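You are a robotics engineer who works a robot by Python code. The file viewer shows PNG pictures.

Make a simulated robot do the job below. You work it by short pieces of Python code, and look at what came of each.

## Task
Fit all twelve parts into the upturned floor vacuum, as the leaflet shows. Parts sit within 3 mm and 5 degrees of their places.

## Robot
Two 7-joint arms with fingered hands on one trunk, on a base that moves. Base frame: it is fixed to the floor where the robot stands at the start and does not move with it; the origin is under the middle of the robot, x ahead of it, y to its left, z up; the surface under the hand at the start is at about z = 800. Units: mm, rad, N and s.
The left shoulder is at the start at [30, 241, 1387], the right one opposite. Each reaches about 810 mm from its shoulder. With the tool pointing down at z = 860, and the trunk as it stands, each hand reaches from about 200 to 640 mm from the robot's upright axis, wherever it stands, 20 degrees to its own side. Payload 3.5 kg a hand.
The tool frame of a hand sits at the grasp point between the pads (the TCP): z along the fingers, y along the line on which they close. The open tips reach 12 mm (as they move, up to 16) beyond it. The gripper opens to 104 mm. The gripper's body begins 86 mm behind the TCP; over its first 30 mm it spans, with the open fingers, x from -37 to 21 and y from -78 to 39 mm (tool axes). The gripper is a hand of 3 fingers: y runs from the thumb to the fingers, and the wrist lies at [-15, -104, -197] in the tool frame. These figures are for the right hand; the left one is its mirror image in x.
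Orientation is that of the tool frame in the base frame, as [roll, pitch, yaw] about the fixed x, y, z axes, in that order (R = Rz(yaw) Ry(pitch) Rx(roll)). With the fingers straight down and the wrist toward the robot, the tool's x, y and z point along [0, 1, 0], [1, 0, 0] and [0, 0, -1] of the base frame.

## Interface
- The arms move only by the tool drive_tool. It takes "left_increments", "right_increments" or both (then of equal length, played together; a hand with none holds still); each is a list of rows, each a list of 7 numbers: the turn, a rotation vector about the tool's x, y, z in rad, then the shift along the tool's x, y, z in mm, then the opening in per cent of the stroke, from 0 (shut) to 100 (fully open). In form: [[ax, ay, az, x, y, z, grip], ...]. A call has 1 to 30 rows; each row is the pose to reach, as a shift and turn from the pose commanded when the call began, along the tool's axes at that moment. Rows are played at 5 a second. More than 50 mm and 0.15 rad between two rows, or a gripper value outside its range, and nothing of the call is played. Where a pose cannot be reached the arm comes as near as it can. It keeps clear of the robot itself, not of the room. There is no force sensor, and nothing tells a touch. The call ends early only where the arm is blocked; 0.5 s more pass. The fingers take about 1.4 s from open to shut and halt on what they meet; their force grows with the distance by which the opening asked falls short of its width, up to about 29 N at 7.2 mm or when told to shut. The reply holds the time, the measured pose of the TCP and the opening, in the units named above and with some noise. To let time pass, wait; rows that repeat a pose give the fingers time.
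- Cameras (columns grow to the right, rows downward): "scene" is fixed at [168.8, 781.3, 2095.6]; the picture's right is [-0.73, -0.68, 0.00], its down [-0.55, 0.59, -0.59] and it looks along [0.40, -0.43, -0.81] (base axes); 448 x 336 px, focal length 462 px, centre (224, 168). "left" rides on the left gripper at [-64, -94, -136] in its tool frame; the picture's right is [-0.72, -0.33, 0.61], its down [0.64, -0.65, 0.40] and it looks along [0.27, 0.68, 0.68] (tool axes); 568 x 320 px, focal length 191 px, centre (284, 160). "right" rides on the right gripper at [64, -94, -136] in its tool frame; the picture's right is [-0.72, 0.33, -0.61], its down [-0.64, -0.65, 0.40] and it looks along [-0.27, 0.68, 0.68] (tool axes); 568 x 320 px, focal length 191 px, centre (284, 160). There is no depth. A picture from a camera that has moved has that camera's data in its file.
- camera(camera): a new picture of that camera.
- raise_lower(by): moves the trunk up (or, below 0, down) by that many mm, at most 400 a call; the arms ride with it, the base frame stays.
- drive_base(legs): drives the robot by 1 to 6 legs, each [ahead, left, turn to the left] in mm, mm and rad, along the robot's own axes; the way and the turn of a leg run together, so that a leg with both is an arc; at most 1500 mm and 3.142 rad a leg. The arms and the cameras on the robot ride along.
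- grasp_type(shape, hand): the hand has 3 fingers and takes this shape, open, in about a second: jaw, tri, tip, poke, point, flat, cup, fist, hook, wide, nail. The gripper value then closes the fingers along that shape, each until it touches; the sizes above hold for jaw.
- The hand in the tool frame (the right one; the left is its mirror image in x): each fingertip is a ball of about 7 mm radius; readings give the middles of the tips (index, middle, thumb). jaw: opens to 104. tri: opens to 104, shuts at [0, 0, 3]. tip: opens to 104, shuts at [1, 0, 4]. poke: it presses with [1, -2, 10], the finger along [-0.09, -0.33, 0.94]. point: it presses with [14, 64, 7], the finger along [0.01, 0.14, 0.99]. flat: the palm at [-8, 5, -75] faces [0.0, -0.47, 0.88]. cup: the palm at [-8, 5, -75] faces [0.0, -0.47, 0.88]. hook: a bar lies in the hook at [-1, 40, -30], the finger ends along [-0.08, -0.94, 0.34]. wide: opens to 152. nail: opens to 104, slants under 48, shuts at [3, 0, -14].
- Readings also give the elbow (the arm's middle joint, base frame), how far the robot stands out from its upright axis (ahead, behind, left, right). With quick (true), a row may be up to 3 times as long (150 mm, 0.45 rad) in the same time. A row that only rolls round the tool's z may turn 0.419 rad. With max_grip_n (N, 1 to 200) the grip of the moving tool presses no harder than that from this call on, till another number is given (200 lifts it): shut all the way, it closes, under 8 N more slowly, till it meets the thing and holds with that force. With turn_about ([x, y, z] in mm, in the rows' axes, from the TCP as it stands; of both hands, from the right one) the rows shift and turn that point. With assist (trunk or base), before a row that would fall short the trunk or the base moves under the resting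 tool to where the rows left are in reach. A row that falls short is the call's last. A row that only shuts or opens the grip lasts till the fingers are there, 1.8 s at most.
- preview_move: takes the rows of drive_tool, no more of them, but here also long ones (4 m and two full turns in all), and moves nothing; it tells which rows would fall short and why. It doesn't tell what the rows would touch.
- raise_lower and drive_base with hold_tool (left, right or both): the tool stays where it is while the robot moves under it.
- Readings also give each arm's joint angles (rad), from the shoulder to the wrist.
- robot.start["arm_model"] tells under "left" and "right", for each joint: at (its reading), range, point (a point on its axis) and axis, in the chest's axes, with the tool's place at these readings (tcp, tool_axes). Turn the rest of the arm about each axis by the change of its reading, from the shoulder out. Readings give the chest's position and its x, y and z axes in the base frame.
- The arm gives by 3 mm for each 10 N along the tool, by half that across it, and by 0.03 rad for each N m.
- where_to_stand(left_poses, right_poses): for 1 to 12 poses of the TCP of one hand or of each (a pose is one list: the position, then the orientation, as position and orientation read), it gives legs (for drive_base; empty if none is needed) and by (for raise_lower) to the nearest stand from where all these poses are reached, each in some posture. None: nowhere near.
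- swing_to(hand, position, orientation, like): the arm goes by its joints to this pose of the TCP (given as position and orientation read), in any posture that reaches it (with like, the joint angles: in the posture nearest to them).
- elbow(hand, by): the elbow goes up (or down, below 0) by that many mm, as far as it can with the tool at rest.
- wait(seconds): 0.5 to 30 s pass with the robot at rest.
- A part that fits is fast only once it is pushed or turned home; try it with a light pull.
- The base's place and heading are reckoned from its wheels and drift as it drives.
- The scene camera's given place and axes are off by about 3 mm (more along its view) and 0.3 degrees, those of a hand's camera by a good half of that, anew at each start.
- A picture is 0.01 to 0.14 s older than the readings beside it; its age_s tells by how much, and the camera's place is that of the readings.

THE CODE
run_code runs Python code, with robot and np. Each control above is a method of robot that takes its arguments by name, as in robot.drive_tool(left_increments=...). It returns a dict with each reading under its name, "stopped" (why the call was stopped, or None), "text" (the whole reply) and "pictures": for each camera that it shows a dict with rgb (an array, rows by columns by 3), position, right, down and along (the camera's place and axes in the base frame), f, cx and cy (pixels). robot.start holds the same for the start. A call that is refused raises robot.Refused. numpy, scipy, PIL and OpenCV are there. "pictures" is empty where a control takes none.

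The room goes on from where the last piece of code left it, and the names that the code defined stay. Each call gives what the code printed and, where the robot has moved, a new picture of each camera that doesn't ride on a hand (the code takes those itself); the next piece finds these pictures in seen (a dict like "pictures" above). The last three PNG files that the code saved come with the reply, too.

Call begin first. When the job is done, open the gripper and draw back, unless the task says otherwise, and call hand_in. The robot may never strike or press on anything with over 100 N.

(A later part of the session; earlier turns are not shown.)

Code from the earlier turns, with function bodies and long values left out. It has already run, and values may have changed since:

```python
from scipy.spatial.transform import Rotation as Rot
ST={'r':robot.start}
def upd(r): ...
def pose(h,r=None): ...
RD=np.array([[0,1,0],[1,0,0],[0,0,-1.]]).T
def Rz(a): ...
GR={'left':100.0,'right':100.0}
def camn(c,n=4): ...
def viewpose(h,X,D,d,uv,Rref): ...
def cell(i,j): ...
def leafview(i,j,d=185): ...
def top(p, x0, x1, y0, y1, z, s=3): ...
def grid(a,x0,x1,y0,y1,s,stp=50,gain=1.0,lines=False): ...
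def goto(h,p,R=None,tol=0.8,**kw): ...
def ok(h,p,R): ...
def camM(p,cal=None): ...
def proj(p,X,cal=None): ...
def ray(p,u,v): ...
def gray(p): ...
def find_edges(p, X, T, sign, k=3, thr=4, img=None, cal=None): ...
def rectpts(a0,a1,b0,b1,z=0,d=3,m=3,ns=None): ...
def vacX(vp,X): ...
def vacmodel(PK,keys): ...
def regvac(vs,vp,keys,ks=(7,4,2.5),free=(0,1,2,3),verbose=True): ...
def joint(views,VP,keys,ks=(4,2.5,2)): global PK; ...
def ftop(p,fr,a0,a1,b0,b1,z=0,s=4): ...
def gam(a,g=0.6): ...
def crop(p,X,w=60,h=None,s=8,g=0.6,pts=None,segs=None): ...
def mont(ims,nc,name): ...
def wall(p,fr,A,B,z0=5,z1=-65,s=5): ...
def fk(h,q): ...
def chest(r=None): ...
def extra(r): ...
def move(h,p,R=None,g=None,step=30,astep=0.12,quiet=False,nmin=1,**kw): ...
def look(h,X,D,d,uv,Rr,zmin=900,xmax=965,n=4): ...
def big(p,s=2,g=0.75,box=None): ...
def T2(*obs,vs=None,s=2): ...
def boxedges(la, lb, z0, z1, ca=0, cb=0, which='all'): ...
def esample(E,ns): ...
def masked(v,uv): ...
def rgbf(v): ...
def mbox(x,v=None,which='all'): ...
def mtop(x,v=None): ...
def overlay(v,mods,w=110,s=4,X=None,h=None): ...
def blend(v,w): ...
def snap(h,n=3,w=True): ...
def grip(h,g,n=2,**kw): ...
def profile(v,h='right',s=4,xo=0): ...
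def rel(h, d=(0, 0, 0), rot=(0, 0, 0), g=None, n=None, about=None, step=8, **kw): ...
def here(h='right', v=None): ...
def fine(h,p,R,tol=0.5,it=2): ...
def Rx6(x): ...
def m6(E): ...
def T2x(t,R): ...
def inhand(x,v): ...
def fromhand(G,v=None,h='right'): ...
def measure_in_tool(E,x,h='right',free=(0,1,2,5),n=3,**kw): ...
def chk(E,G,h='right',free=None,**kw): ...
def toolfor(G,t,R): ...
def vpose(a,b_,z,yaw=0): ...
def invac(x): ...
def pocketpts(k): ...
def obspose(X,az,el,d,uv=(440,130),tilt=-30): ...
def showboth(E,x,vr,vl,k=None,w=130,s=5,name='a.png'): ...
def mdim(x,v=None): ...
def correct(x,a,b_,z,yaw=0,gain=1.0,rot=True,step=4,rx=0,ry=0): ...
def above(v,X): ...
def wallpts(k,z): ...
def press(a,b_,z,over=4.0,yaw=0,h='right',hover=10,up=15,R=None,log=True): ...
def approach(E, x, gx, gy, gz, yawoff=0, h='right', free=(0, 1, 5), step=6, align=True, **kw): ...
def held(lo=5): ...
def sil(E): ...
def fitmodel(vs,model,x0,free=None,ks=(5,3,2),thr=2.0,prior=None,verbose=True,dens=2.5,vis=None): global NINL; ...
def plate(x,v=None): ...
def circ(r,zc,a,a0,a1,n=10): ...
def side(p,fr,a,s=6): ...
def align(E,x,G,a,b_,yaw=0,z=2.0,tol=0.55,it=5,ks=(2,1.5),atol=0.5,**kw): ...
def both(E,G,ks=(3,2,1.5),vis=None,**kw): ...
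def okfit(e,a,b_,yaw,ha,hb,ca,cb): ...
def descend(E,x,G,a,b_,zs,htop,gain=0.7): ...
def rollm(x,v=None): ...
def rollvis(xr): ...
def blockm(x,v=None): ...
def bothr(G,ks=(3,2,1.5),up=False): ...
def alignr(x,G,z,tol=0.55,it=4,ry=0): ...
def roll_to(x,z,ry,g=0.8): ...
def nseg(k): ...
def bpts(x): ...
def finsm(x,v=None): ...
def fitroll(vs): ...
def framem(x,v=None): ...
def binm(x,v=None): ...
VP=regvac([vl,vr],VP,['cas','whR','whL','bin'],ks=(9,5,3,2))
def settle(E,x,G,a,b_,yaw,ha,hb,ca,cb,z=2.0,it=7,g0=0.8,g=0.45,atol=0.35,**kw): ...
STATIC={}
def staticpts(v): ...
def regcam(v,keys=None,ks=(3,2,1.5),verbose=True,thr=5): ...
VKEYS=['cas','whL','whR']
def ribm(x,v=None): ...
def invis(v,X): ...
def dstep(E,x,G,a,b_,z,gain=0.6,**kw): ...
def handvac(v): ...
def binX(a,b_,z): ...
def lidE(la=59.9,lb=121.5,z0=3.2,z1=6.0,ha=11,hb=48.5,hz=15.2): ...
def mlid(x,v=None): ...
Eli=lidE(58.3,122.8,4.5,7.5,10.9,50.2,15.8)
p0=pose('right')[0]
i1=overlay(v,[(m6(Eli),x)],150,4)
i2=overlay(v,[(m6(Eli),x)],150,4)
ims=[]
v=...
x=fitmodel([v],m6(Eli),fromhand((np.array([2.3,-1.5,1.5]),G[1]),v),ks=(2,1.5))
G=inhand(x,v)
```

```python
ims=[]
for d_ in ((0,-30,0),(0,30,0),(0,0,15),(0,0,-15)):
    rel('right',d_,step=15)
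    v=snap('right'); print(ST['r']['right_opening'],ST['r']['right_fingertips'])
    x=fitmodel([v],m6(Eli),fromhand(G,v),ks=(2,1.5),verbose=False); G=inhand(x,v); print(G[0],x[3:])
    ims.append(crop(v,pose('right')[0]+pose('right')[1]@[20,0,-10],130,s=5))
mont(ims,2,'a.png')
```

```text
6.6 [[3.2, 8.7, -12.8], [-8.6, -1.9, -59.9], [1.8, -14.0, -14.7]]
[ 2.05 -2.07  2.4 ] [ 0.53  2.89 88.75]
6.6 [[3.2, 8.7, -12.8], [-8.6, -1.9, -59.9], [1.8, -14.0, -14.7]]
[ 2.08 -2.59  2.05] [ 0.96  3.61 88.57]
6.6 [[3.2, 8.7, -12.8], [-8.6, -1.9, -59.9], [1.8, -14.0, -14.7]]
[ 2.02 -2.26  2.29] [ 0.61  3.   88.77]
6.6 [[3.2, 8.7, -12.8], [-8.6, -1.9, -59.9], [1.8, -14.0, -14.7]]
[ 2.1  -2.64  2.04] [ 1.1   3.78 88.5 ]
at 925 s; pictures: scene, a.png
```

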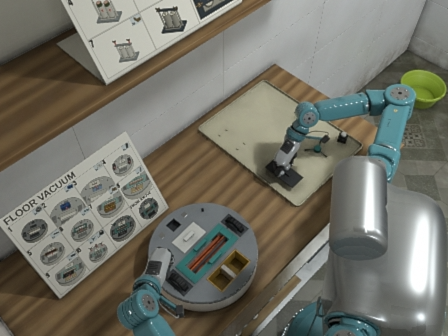

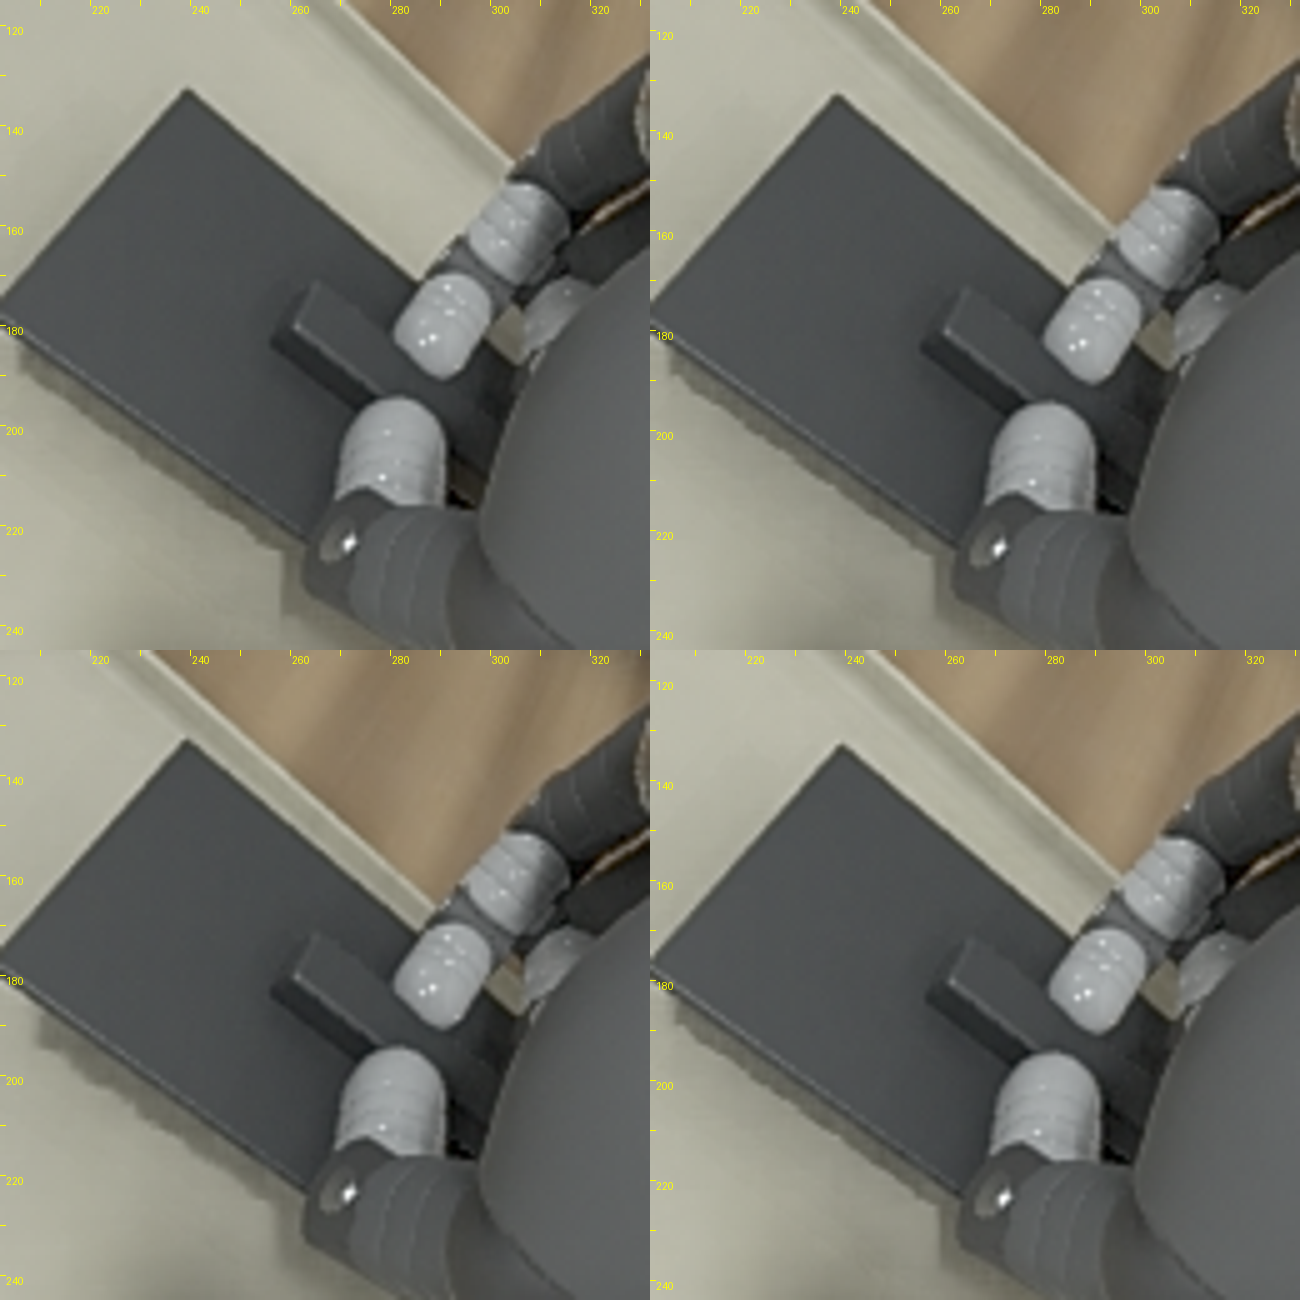

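```python
p,R=pose('right'); move('right',[p[0],p[1],880],R,step=12,quiet=True); held(4)
move('right',[600,110,925],Rz(70)@RD,step=20,astep=0.07,quiet=True); held(4)
move('right',[528,372,922],Rz(3)@RD,step=18,astep=0.07); held(4)
move('right',[528,374,900],Rz(2)@RD,step=8,quiet=True); held(4)
print(regvac([snap('left')],VP,VKEYS))
x,G,vr,vl=both(Eli,G)
showboth(Eli,x,vr,vl,w=170,s=5)
```

```text
opening 6.6 [3.2, 8.7, -12.8] [1.8, -14.0, -14.7]
!! ['right hand out of reach, approached as far as the arm can: row 8 (row 8: joint 4 at its end (1 is at the shoulder); short by 18.0 mm and 0.035 rad)'] None
opening 7.0 [3.2, 8.7, -12.8] [1.8, -14.0, -14.7]
!! ['right hand out of reach, approached as far as the arm can: row 1 (row 1: joint 4 at its end (1 is at the shoulder); short by 8.0 mm and 0.035 rad)'] None
right at [610.5 101.6 921.3] err [  82.5 -270.4   -0.7] ang [-0.2  0.3 67.4] open 7.0 elb [560.3, -274.6, 1063.5] q [1.79, 1.43, -1.23, 2.51, 1.59, -1.14, 0.36]
opening 7.0 [3.2, 8.7, -12.8] [1.8, -14.0, -14.7]
!! ['right hand out of reach, approached as far as the arm can: row 1 (row 1: joint 4 at its end (1 is at the shoulder); short by 5.0 mm and 0.017 rad)'] None
opening 7.0 [3.2, 8.7, -12.8] [1.8, -14.0, -14.7]
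vac [624.83, 377.86, 874.22, 2.12] n 130 mad 0.12
[624.83 377.86 874.22   2.12]
in vac [ -27.72 -273.43   45.97   -1.17    5.05   67.9 ] inl 163 reg 354 412 in hand [ 1.83 -2.4   2.28] open 7.0
at 931 s; pictures: scene, a.png
```

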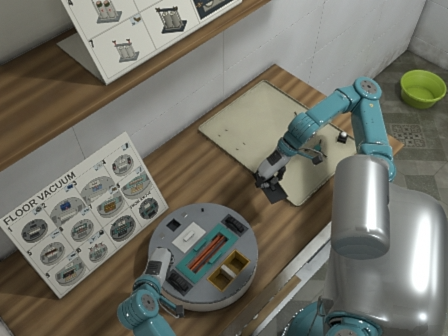

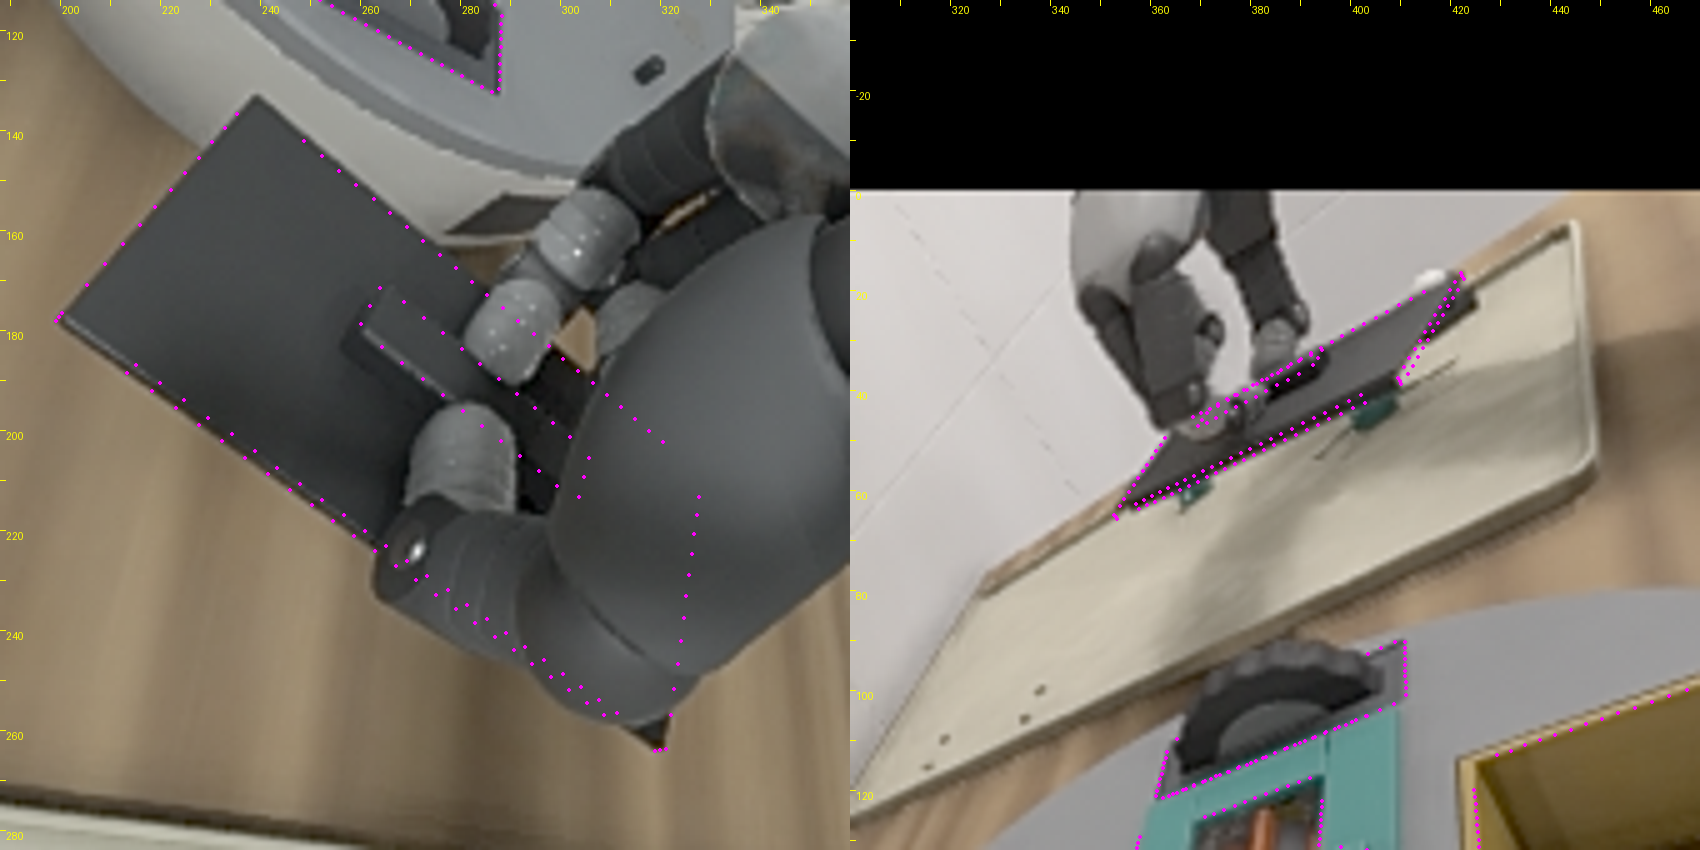

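```python
def pathrows(h,wps,step=18,astep=0.07):
    p0,R0=pose(h); rows=[]; p,R=p0,R0
    for q,Q in wps:
        q=np.asarray(q,float); rv=Rot.from_matrix(R.T@Q).as_rotvec(); n=max(1,int(np.ceil(max(np.linalg.norm(q-p)/step,np.linalg.norm(rv)/astep))))
        for k in range(1,n+1):
            pk=p+(q-p)*k/n; Rk=R@Rot.from_rotvec(rv*k/n).as_matrix()
            rows.append(list(map(float,np.r_[Rot.from_matrix(R0.T@Rk).as_rotvec(),R0.T@(pk-p0),GR[h]])))
        p,R=q,Q
    return rows
def okpath(h,wps):
    t=robot.preview_move(**{h+'_increments':pathrows(h,wps,45,0.2)[:30]})['text']
    g='every row is in reach' in t
    if not g: print(t)
    return g
wps=[([665,130,925],Rz(75)@RD),([640,250,925],Rz(70)@RD),([545,372,925],Rz(50)@RD),([528,374,922],Rz(3)@RD)]
g=okpath('right',wps); print(g)
if g:
    for q,Q in wps:
        r=move('right',q,Q,step=18,astep=0.07); held(4); assert not r['ex']
    move('right',[528,374,900],Rz(2)@RD,step=8,quiet=True); held(4)
    x,G,vr,vl=both(Eli,G)
    showboth(Eli,x,vr,vl,w=170,s=5)
```

```text
True
right at [665.3 132.4 924.3] err [ 0.3  2.4 -0.7] ang [-0.1  0.2  0.1] open 7.0 elb [593.0, -241.1, 1059.0] q [1.75, 1.27, -1.23, 2.26, 1.62, -1.15, 0.15]
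opening 7.0 [3.2, 8.7, -12.8] [1.8, -14.0, -14.7]
right at [639.2 247.7 926.1] err [-0.8 -2.3  1.1] ang [-0.2  0.1 -0. ] open 7.0 elb [655.9, -124.1, 1060.7] q [1.82, 0.83, -1.3, 2.18, 1.34, -1.25, 0.61]
opening 7.0 [3.2, 8.7, -12.8] [1.8, -14.0, -14.7]
right at [546.2 373.9 923.3] err [ 1.2  1.9 -1.7] ang [ 0.2 -0.1  0.1] open 7.0 elb [650.3, 55.9, 1086.8] q [1.93, 0.22, -1.42, 2.05, 1.08, -1.57, 1.39]
opening 7.0 [3.2, 8.7, -12.8] [1.8, -14.0, -14.7]
right at [526.5 372.2 923.2] err [-1.5 -1.8  1.2] ang [0.2 0.2 0.1] open 7.0 elb [594.4, 133.7, 1154.4] q [2.2, -0.09, -1.62, 1.83, 1.4, -1.83, 2.26]
opening 7.0 [3.2, 8.7, -12.8] [1.8, -14.0, -14.7]
opening 7.0 [3.2, 8.7, -12.8] [1.8, -14.0, -14.7]
in vac [-98.4    3.21  25.61  -0.54   4.17  -0.05] inl 173 reg 232 291 in hand [ 1.8  -2.86  0.91] open 7.0
at 942 s; pictures: scene, a.png
```

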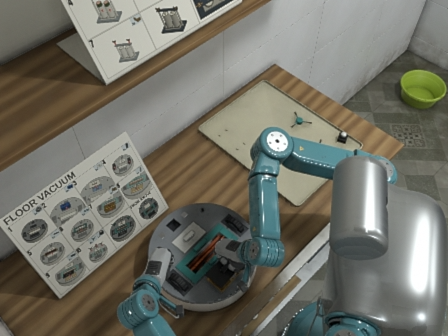

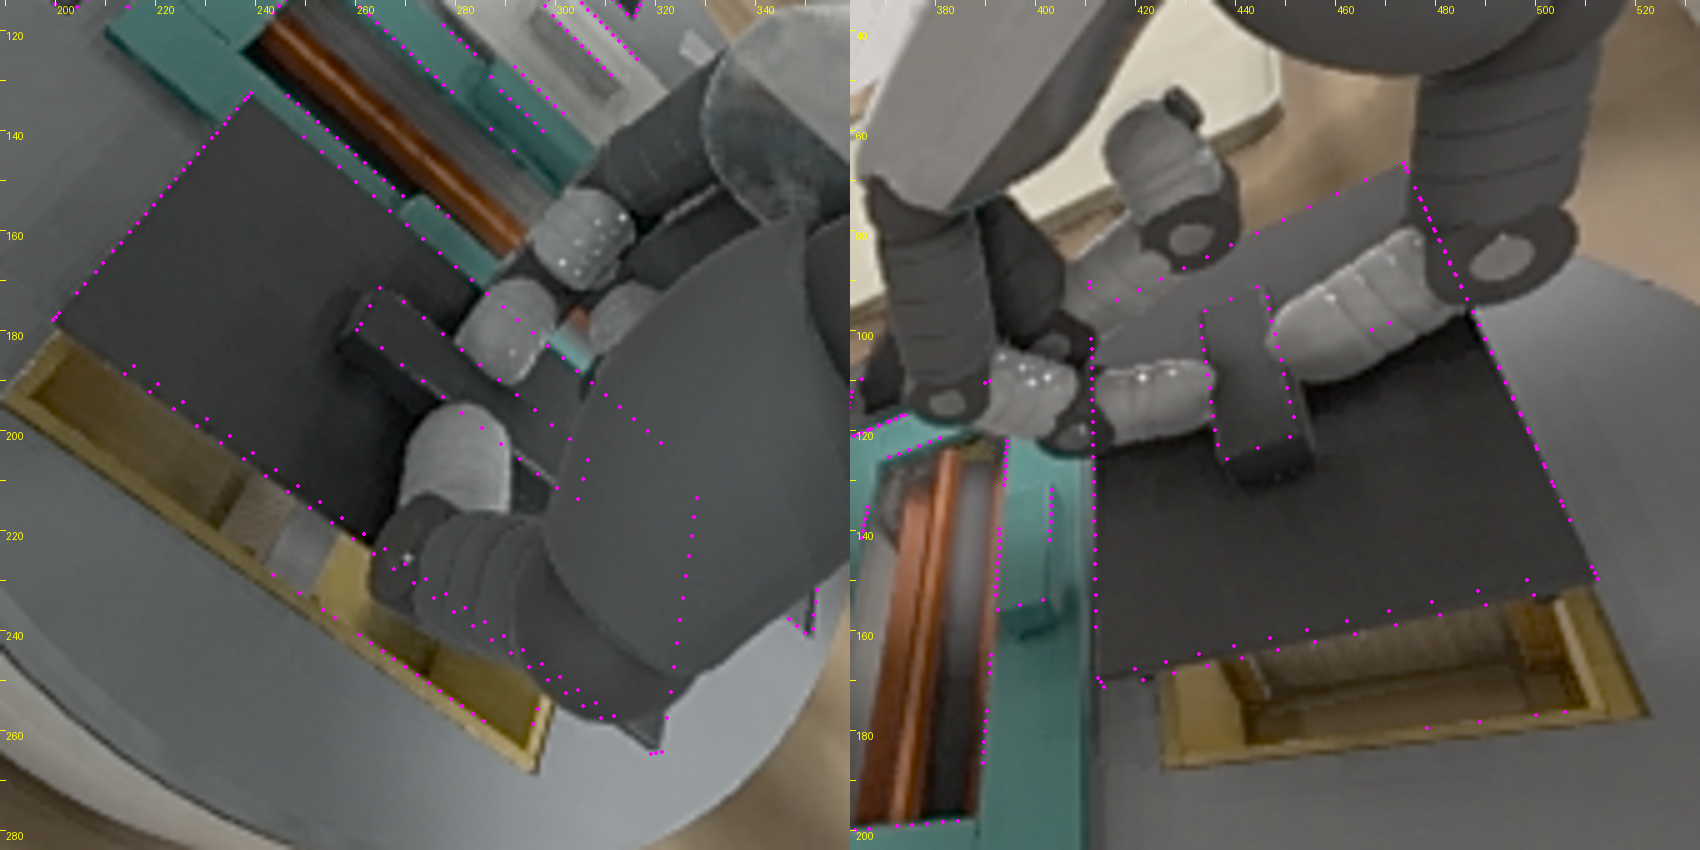

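```python
correct(x,-99.2,0.77,10,yaw=0.15,gain=0.9); held(4)
x,G,vr,vl=both(Eli,G)
xx=fitmodel([vr,vl],mlid,np.r_[x,58.3,122.8,4.5,7.5,10.9,50.2,15.8],free=[0,1,2,3,4,5,6,7],ks=(2,1.5)); print(invac(xx[:6]))
showboth(Eli,x,vr,vl,w=170,s=5)
```

```text
opening 7.0 [3.2, 8.7, -12.8] [1.8, -14.0, -14.7]
in vac [-99.87   0.48  10.46  -0.01  -0.04   0.19] inl 160 reg 225 300 in hand [ 1.75 -2.58  1.16] open 7.0
[524.76, 373.6, 883.28, 0.06, -0.44, 2.29, 57.97, 122.94, 4.5, 7.5, 10.9, 50.2, 15.8] n 241 inl 168 mad 0.25 sd [0.08, 0.22, 0.2, 0.2, 0.41, 0.12, 0.14, 0.48]
[-99.93   0.44  10.53   0.06  -0.44   0.18]
at 943 s; pictures: scene, a.png
```

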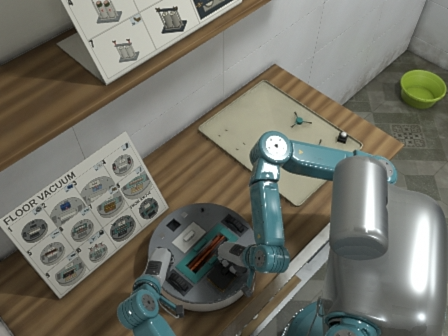

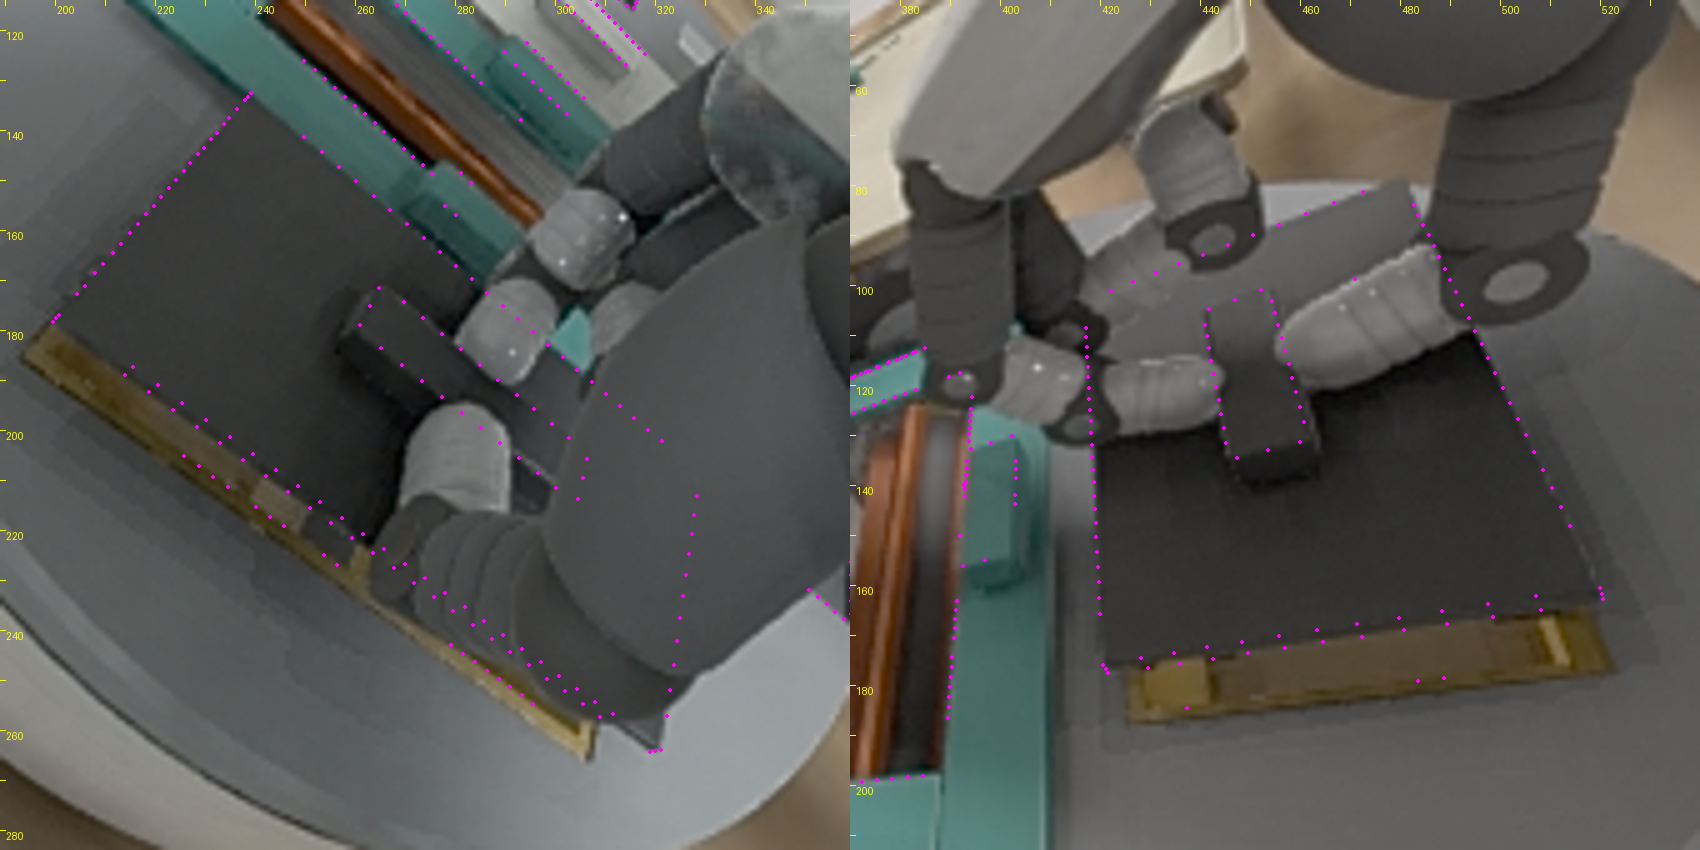

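```python
STATIC_bin=STATIC.pop('bin')
Eli=lidE(58.0,122.6,4.5,7.5,10.9,50.2,15.8)
x,G,vr,vl,okk=settle(Eli,x,G,-99.2,0.77,0.15,26,58,0.6,0.6,z=1.8,it=6)
print(okk); held(4)
showboth(Eli,x,vr,vl,w=170,s=5)
```

```text
in vac [-99.34   2.47   2.88  -1.3   -3.06   0.25] inl 150 reg 221 287 in hand [ 1.89 -2.74  0.7 ] open 7.0
in vac [-99.6    0.62   2.27   0.75   0.32   0.48] inl 141 reg 222 290 in hand [ 1.87 -2.78  0.35] open 7.0
in vac [-98.8    1.25   1.07  -0.8   -1.94   0.02] inl 133 reg 209 292 in hand [ 1.93 -2.55  0.54] open 7.0
True
opening 7.0 [3.2, 8.7, -12.8] [1.8, -14.0, -14.7]
at 947 s; pictures: scene, a.png
```

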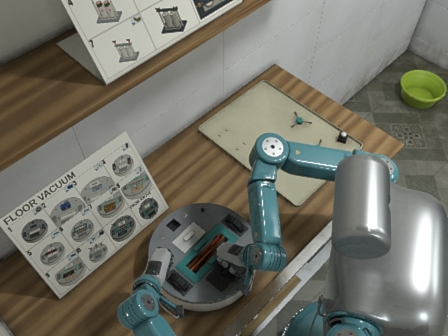

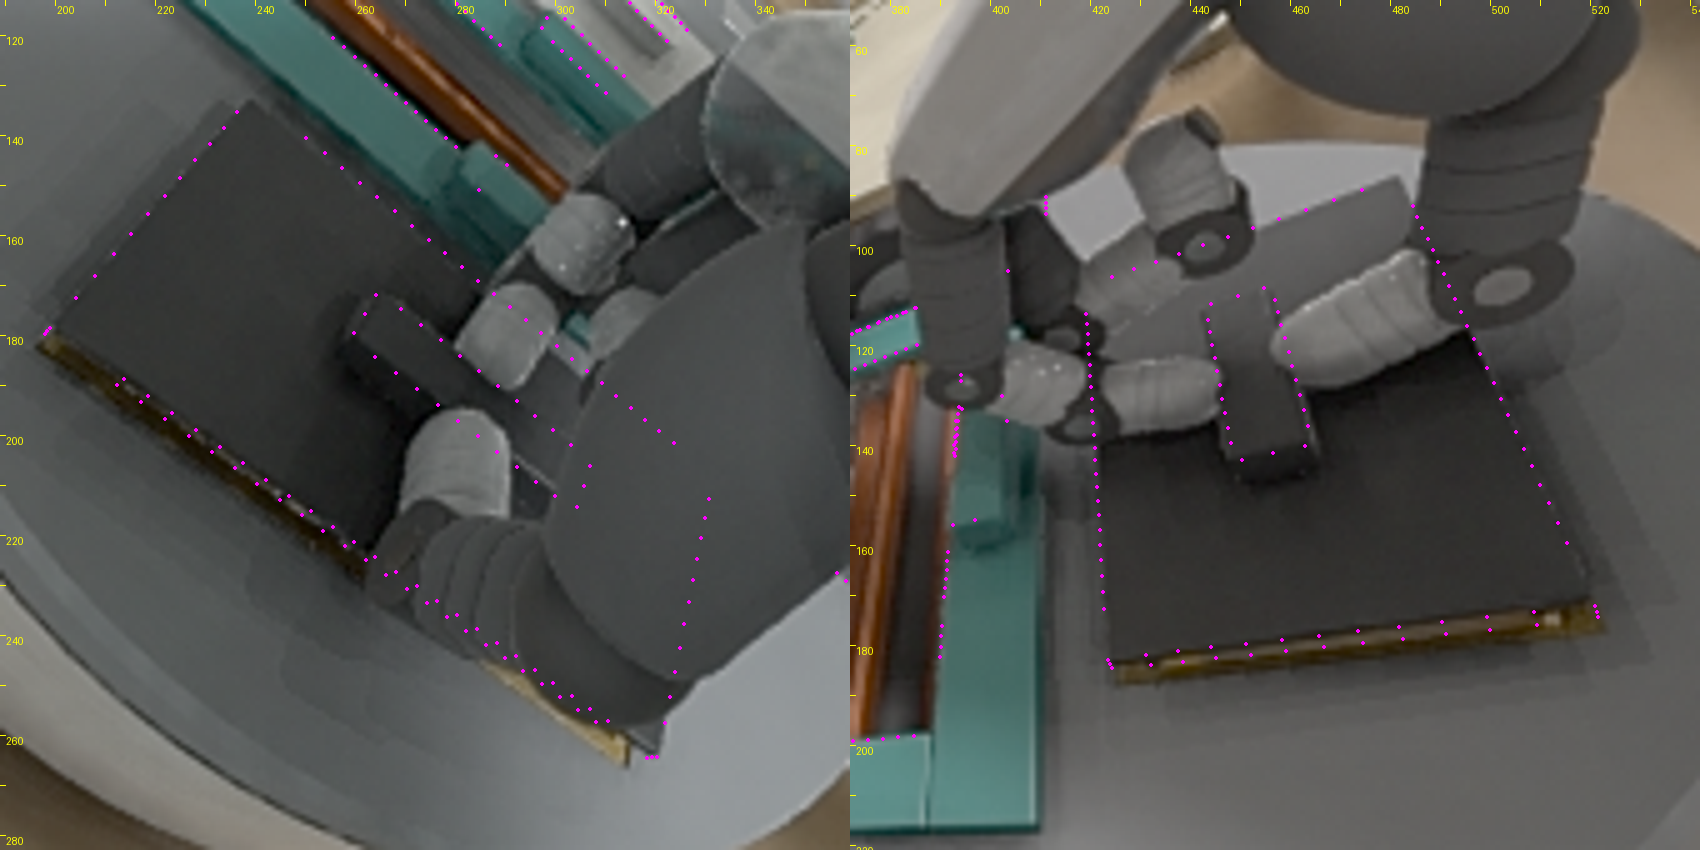

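```python
rel('right',(0,0,11),step=4)
x=fromhand(G); Gs=[]
for i in range(3):
    x,G,vr,vl=both(Eli,G,ks=(3,2,1.5)); Gs.append(G)
Gl=(np.mean([g_[0] for g_ in Gs],0),Rot.from_matrix([g_[1] for g_ in Gs]).mean().as_matrix())
showboth(Eli,x,vr,vl,w=170,s=5)
def byhand(G):
    vr=regcam(snap('right'),verbose=False); x=fromhand(G,vr); print('by hand',invac(x),'reg',len(vr['regpts']),'open',ST['r']['right_opening']); return x,vr
x,vr=byhand(Gl)
```

```text
in vac [-98.61   0.75  12.23   0.05   2.44   0.13] inl 164 reg 217 295 in hand [ 2.16 -3.17  0.26] open 7.0
in vac [-98.75   0.71  12.16   0.14   2.35   0.03] inl 160 reg 216 291 in hand [ 2.07 -3.23  0.21] open 7.0
in vac [-98.67   0.69  12.16   0.07   2.24   0.05] inl 163 reg 217 285 in hand [ 2.07 -3.15  0.21] open 7.0
by hand [-98.68   0.73  12.14   0.09   2.34   0.08] reg 213 open 7.0
at 950 s; pictures: scene, a.png
```

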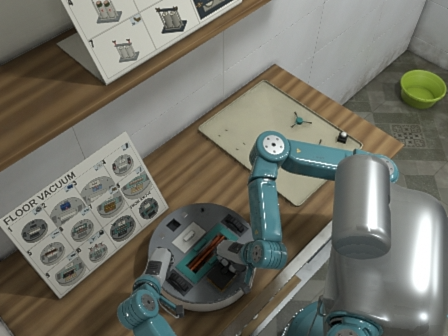

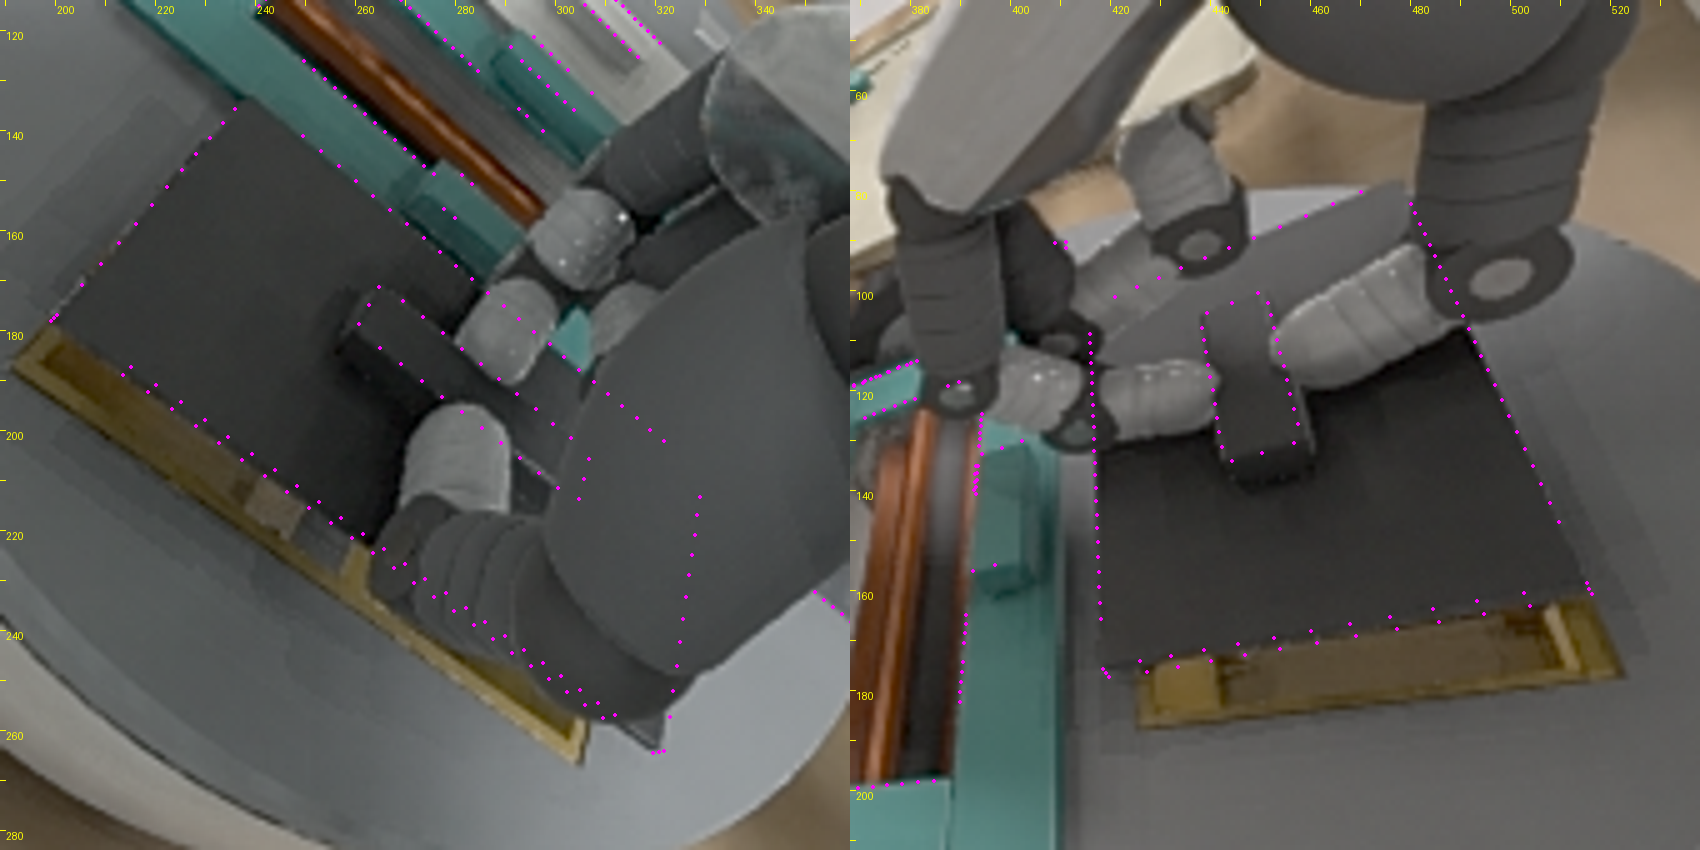

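```python
correct(x,-99.2,0.77,2.0,yaw=0.15,gain=0.9)
for i in range(6):
    x,vr=byhand(Gl); e=invac(x)
    if okfit(e,-99.2,0.8,0.15,26,58,0.5,0.55) and abs(e[4])<0.6: break
    correct(x,-99.2,0.8,1.8,yaw=0.15,gain=0.5)
vl=regcam(snap('left',w=False),verbose=False)
i1=[crop(vr,x[:3],170,s=4),crop(vl,x[:3],170,s=4)]
e=invac(x); rel('right',(0,0,-4.9-e[2]),step=2.5)
x,vr=byhand(Gl); vl=regcam(snap('left',w=False),verbose=False)
mont(i1+[crop(vr,x[:3],170,s=4),crop(vl,x[:3],170,s=4)],2,'a.png'); showboth(Eli,x,vr,vl,w=170,s=5,name='b.png')
```

```text
by hand [-99.86   1.19   2.56   0.12   0.11  -0.23] reg 227 open 7.0
by hand [-99.76   1.23   1.4    0.11   0.13  -0.25] reg 228 open 7.0
by hand [-98.5    0.97   1.52   0.15   0.14   0.32] reg 223 open 7.0
by hand [-98.8    0.75   2.27   0.12   0.15   0.27] reg 220 open 7.0
by hand [-98.86   0.66   1.2    0.15   0.16   0.32] reg 219 open 7.0
by hand [-99.02   0.78   2.05   0.13   0.15   0.28] reg 216 open 7.0
by hand [-99.32   0.15  -5.06   0.16   0.2    0.26] reg 236 open 7.1
at 958 s; pictures: scene, a.png, b.png
```

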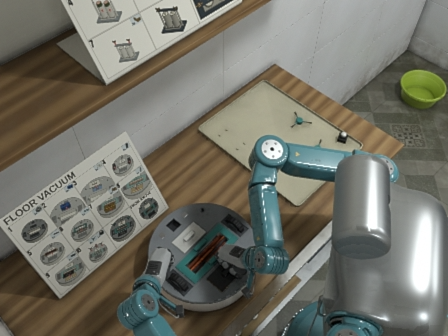

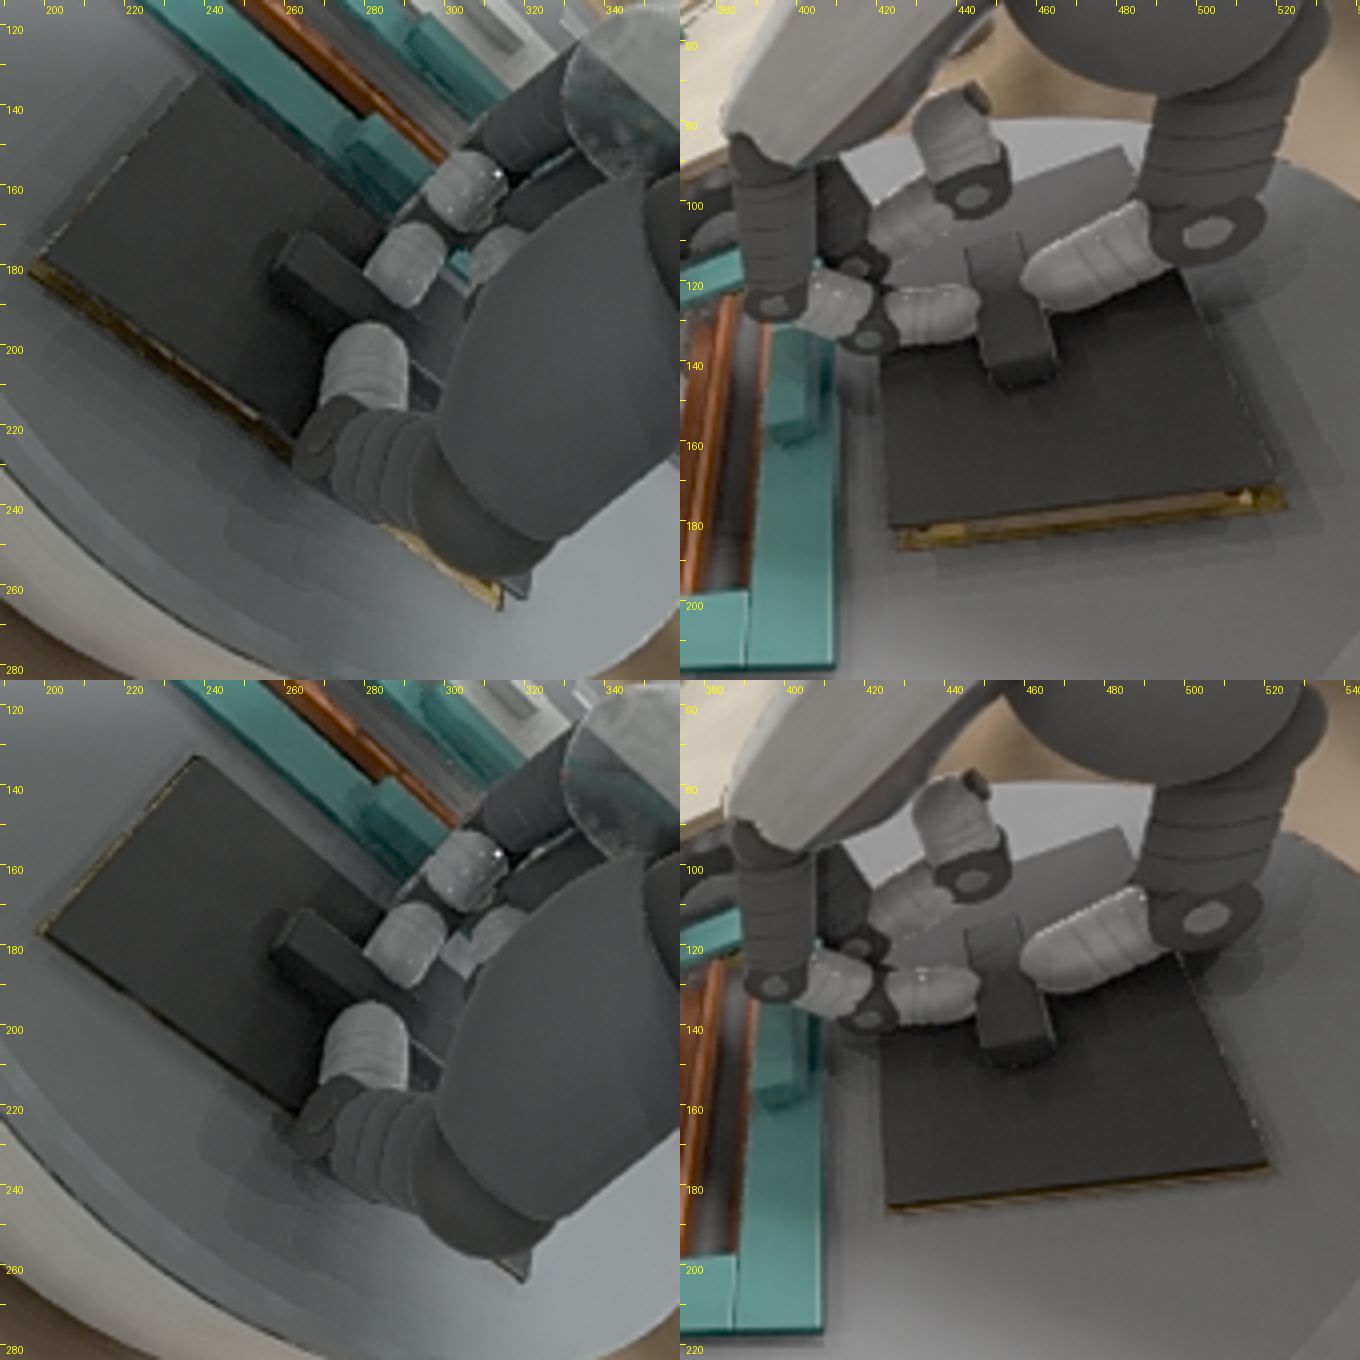

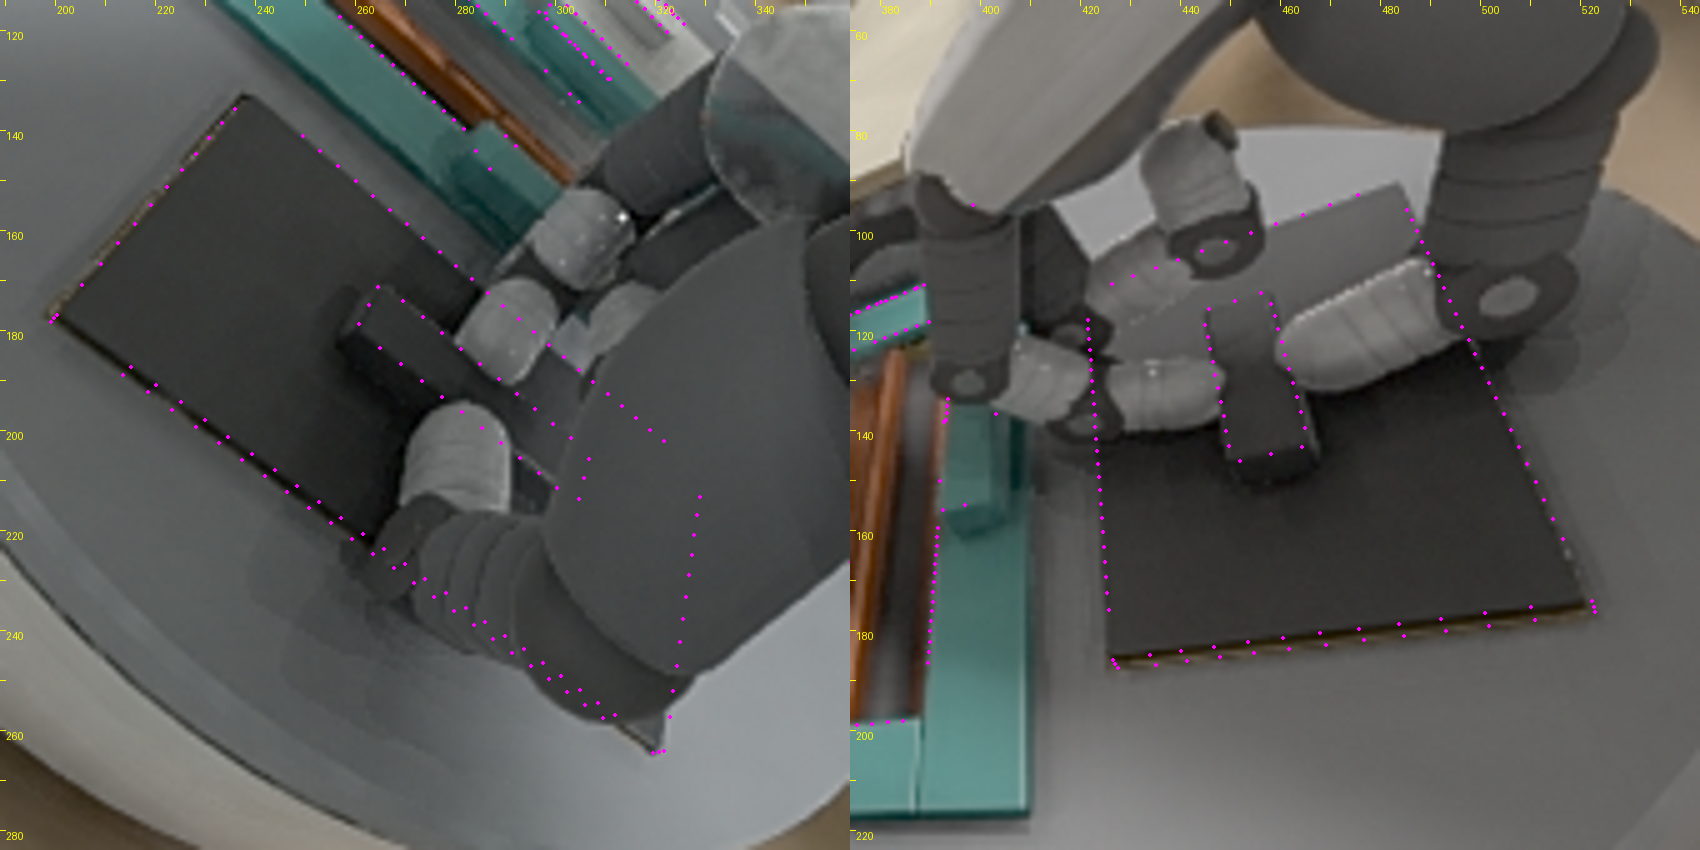

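```python
rel('right',Rz(VP[3])@[0.1,0.5,-0.9],step=2)
x,vr=byhand(Gl)
grip('right',16,n=4,max_grip_n=200)
rel('right',(0,0,55),step=7)
vr=regcam(snap('right'),verbose=False); vl=regcam(snap('left',w=False),verbose=False)
x=fitmodel([vr,vl],m6(Eli),x,ks=(2,1.5)); print(invac(x))
showboth(Eli,x,vr,vl,w=150,s=6,name='b.png'); mont([crop(vr,x[:3],150,s=6),crop(vl,x[:3],150,s=6)],2,'a.png')
```

```text
by hand [-99.41   0.51  -4.93   0.16   0.18   0.25] reg 230 open 7.1
[525.29, 374.08, 868.42, 0.66, -0.98, 2.12] n 330 inl 244 mad 0.24 sd [0.07, 0.12, 0.16, 0.12, 0.43, 0.09]
[-99.38   0.9   -4.33   0.66  -0.98   0.01]
at 963 s; pictures: scene, b.png, a.png
```

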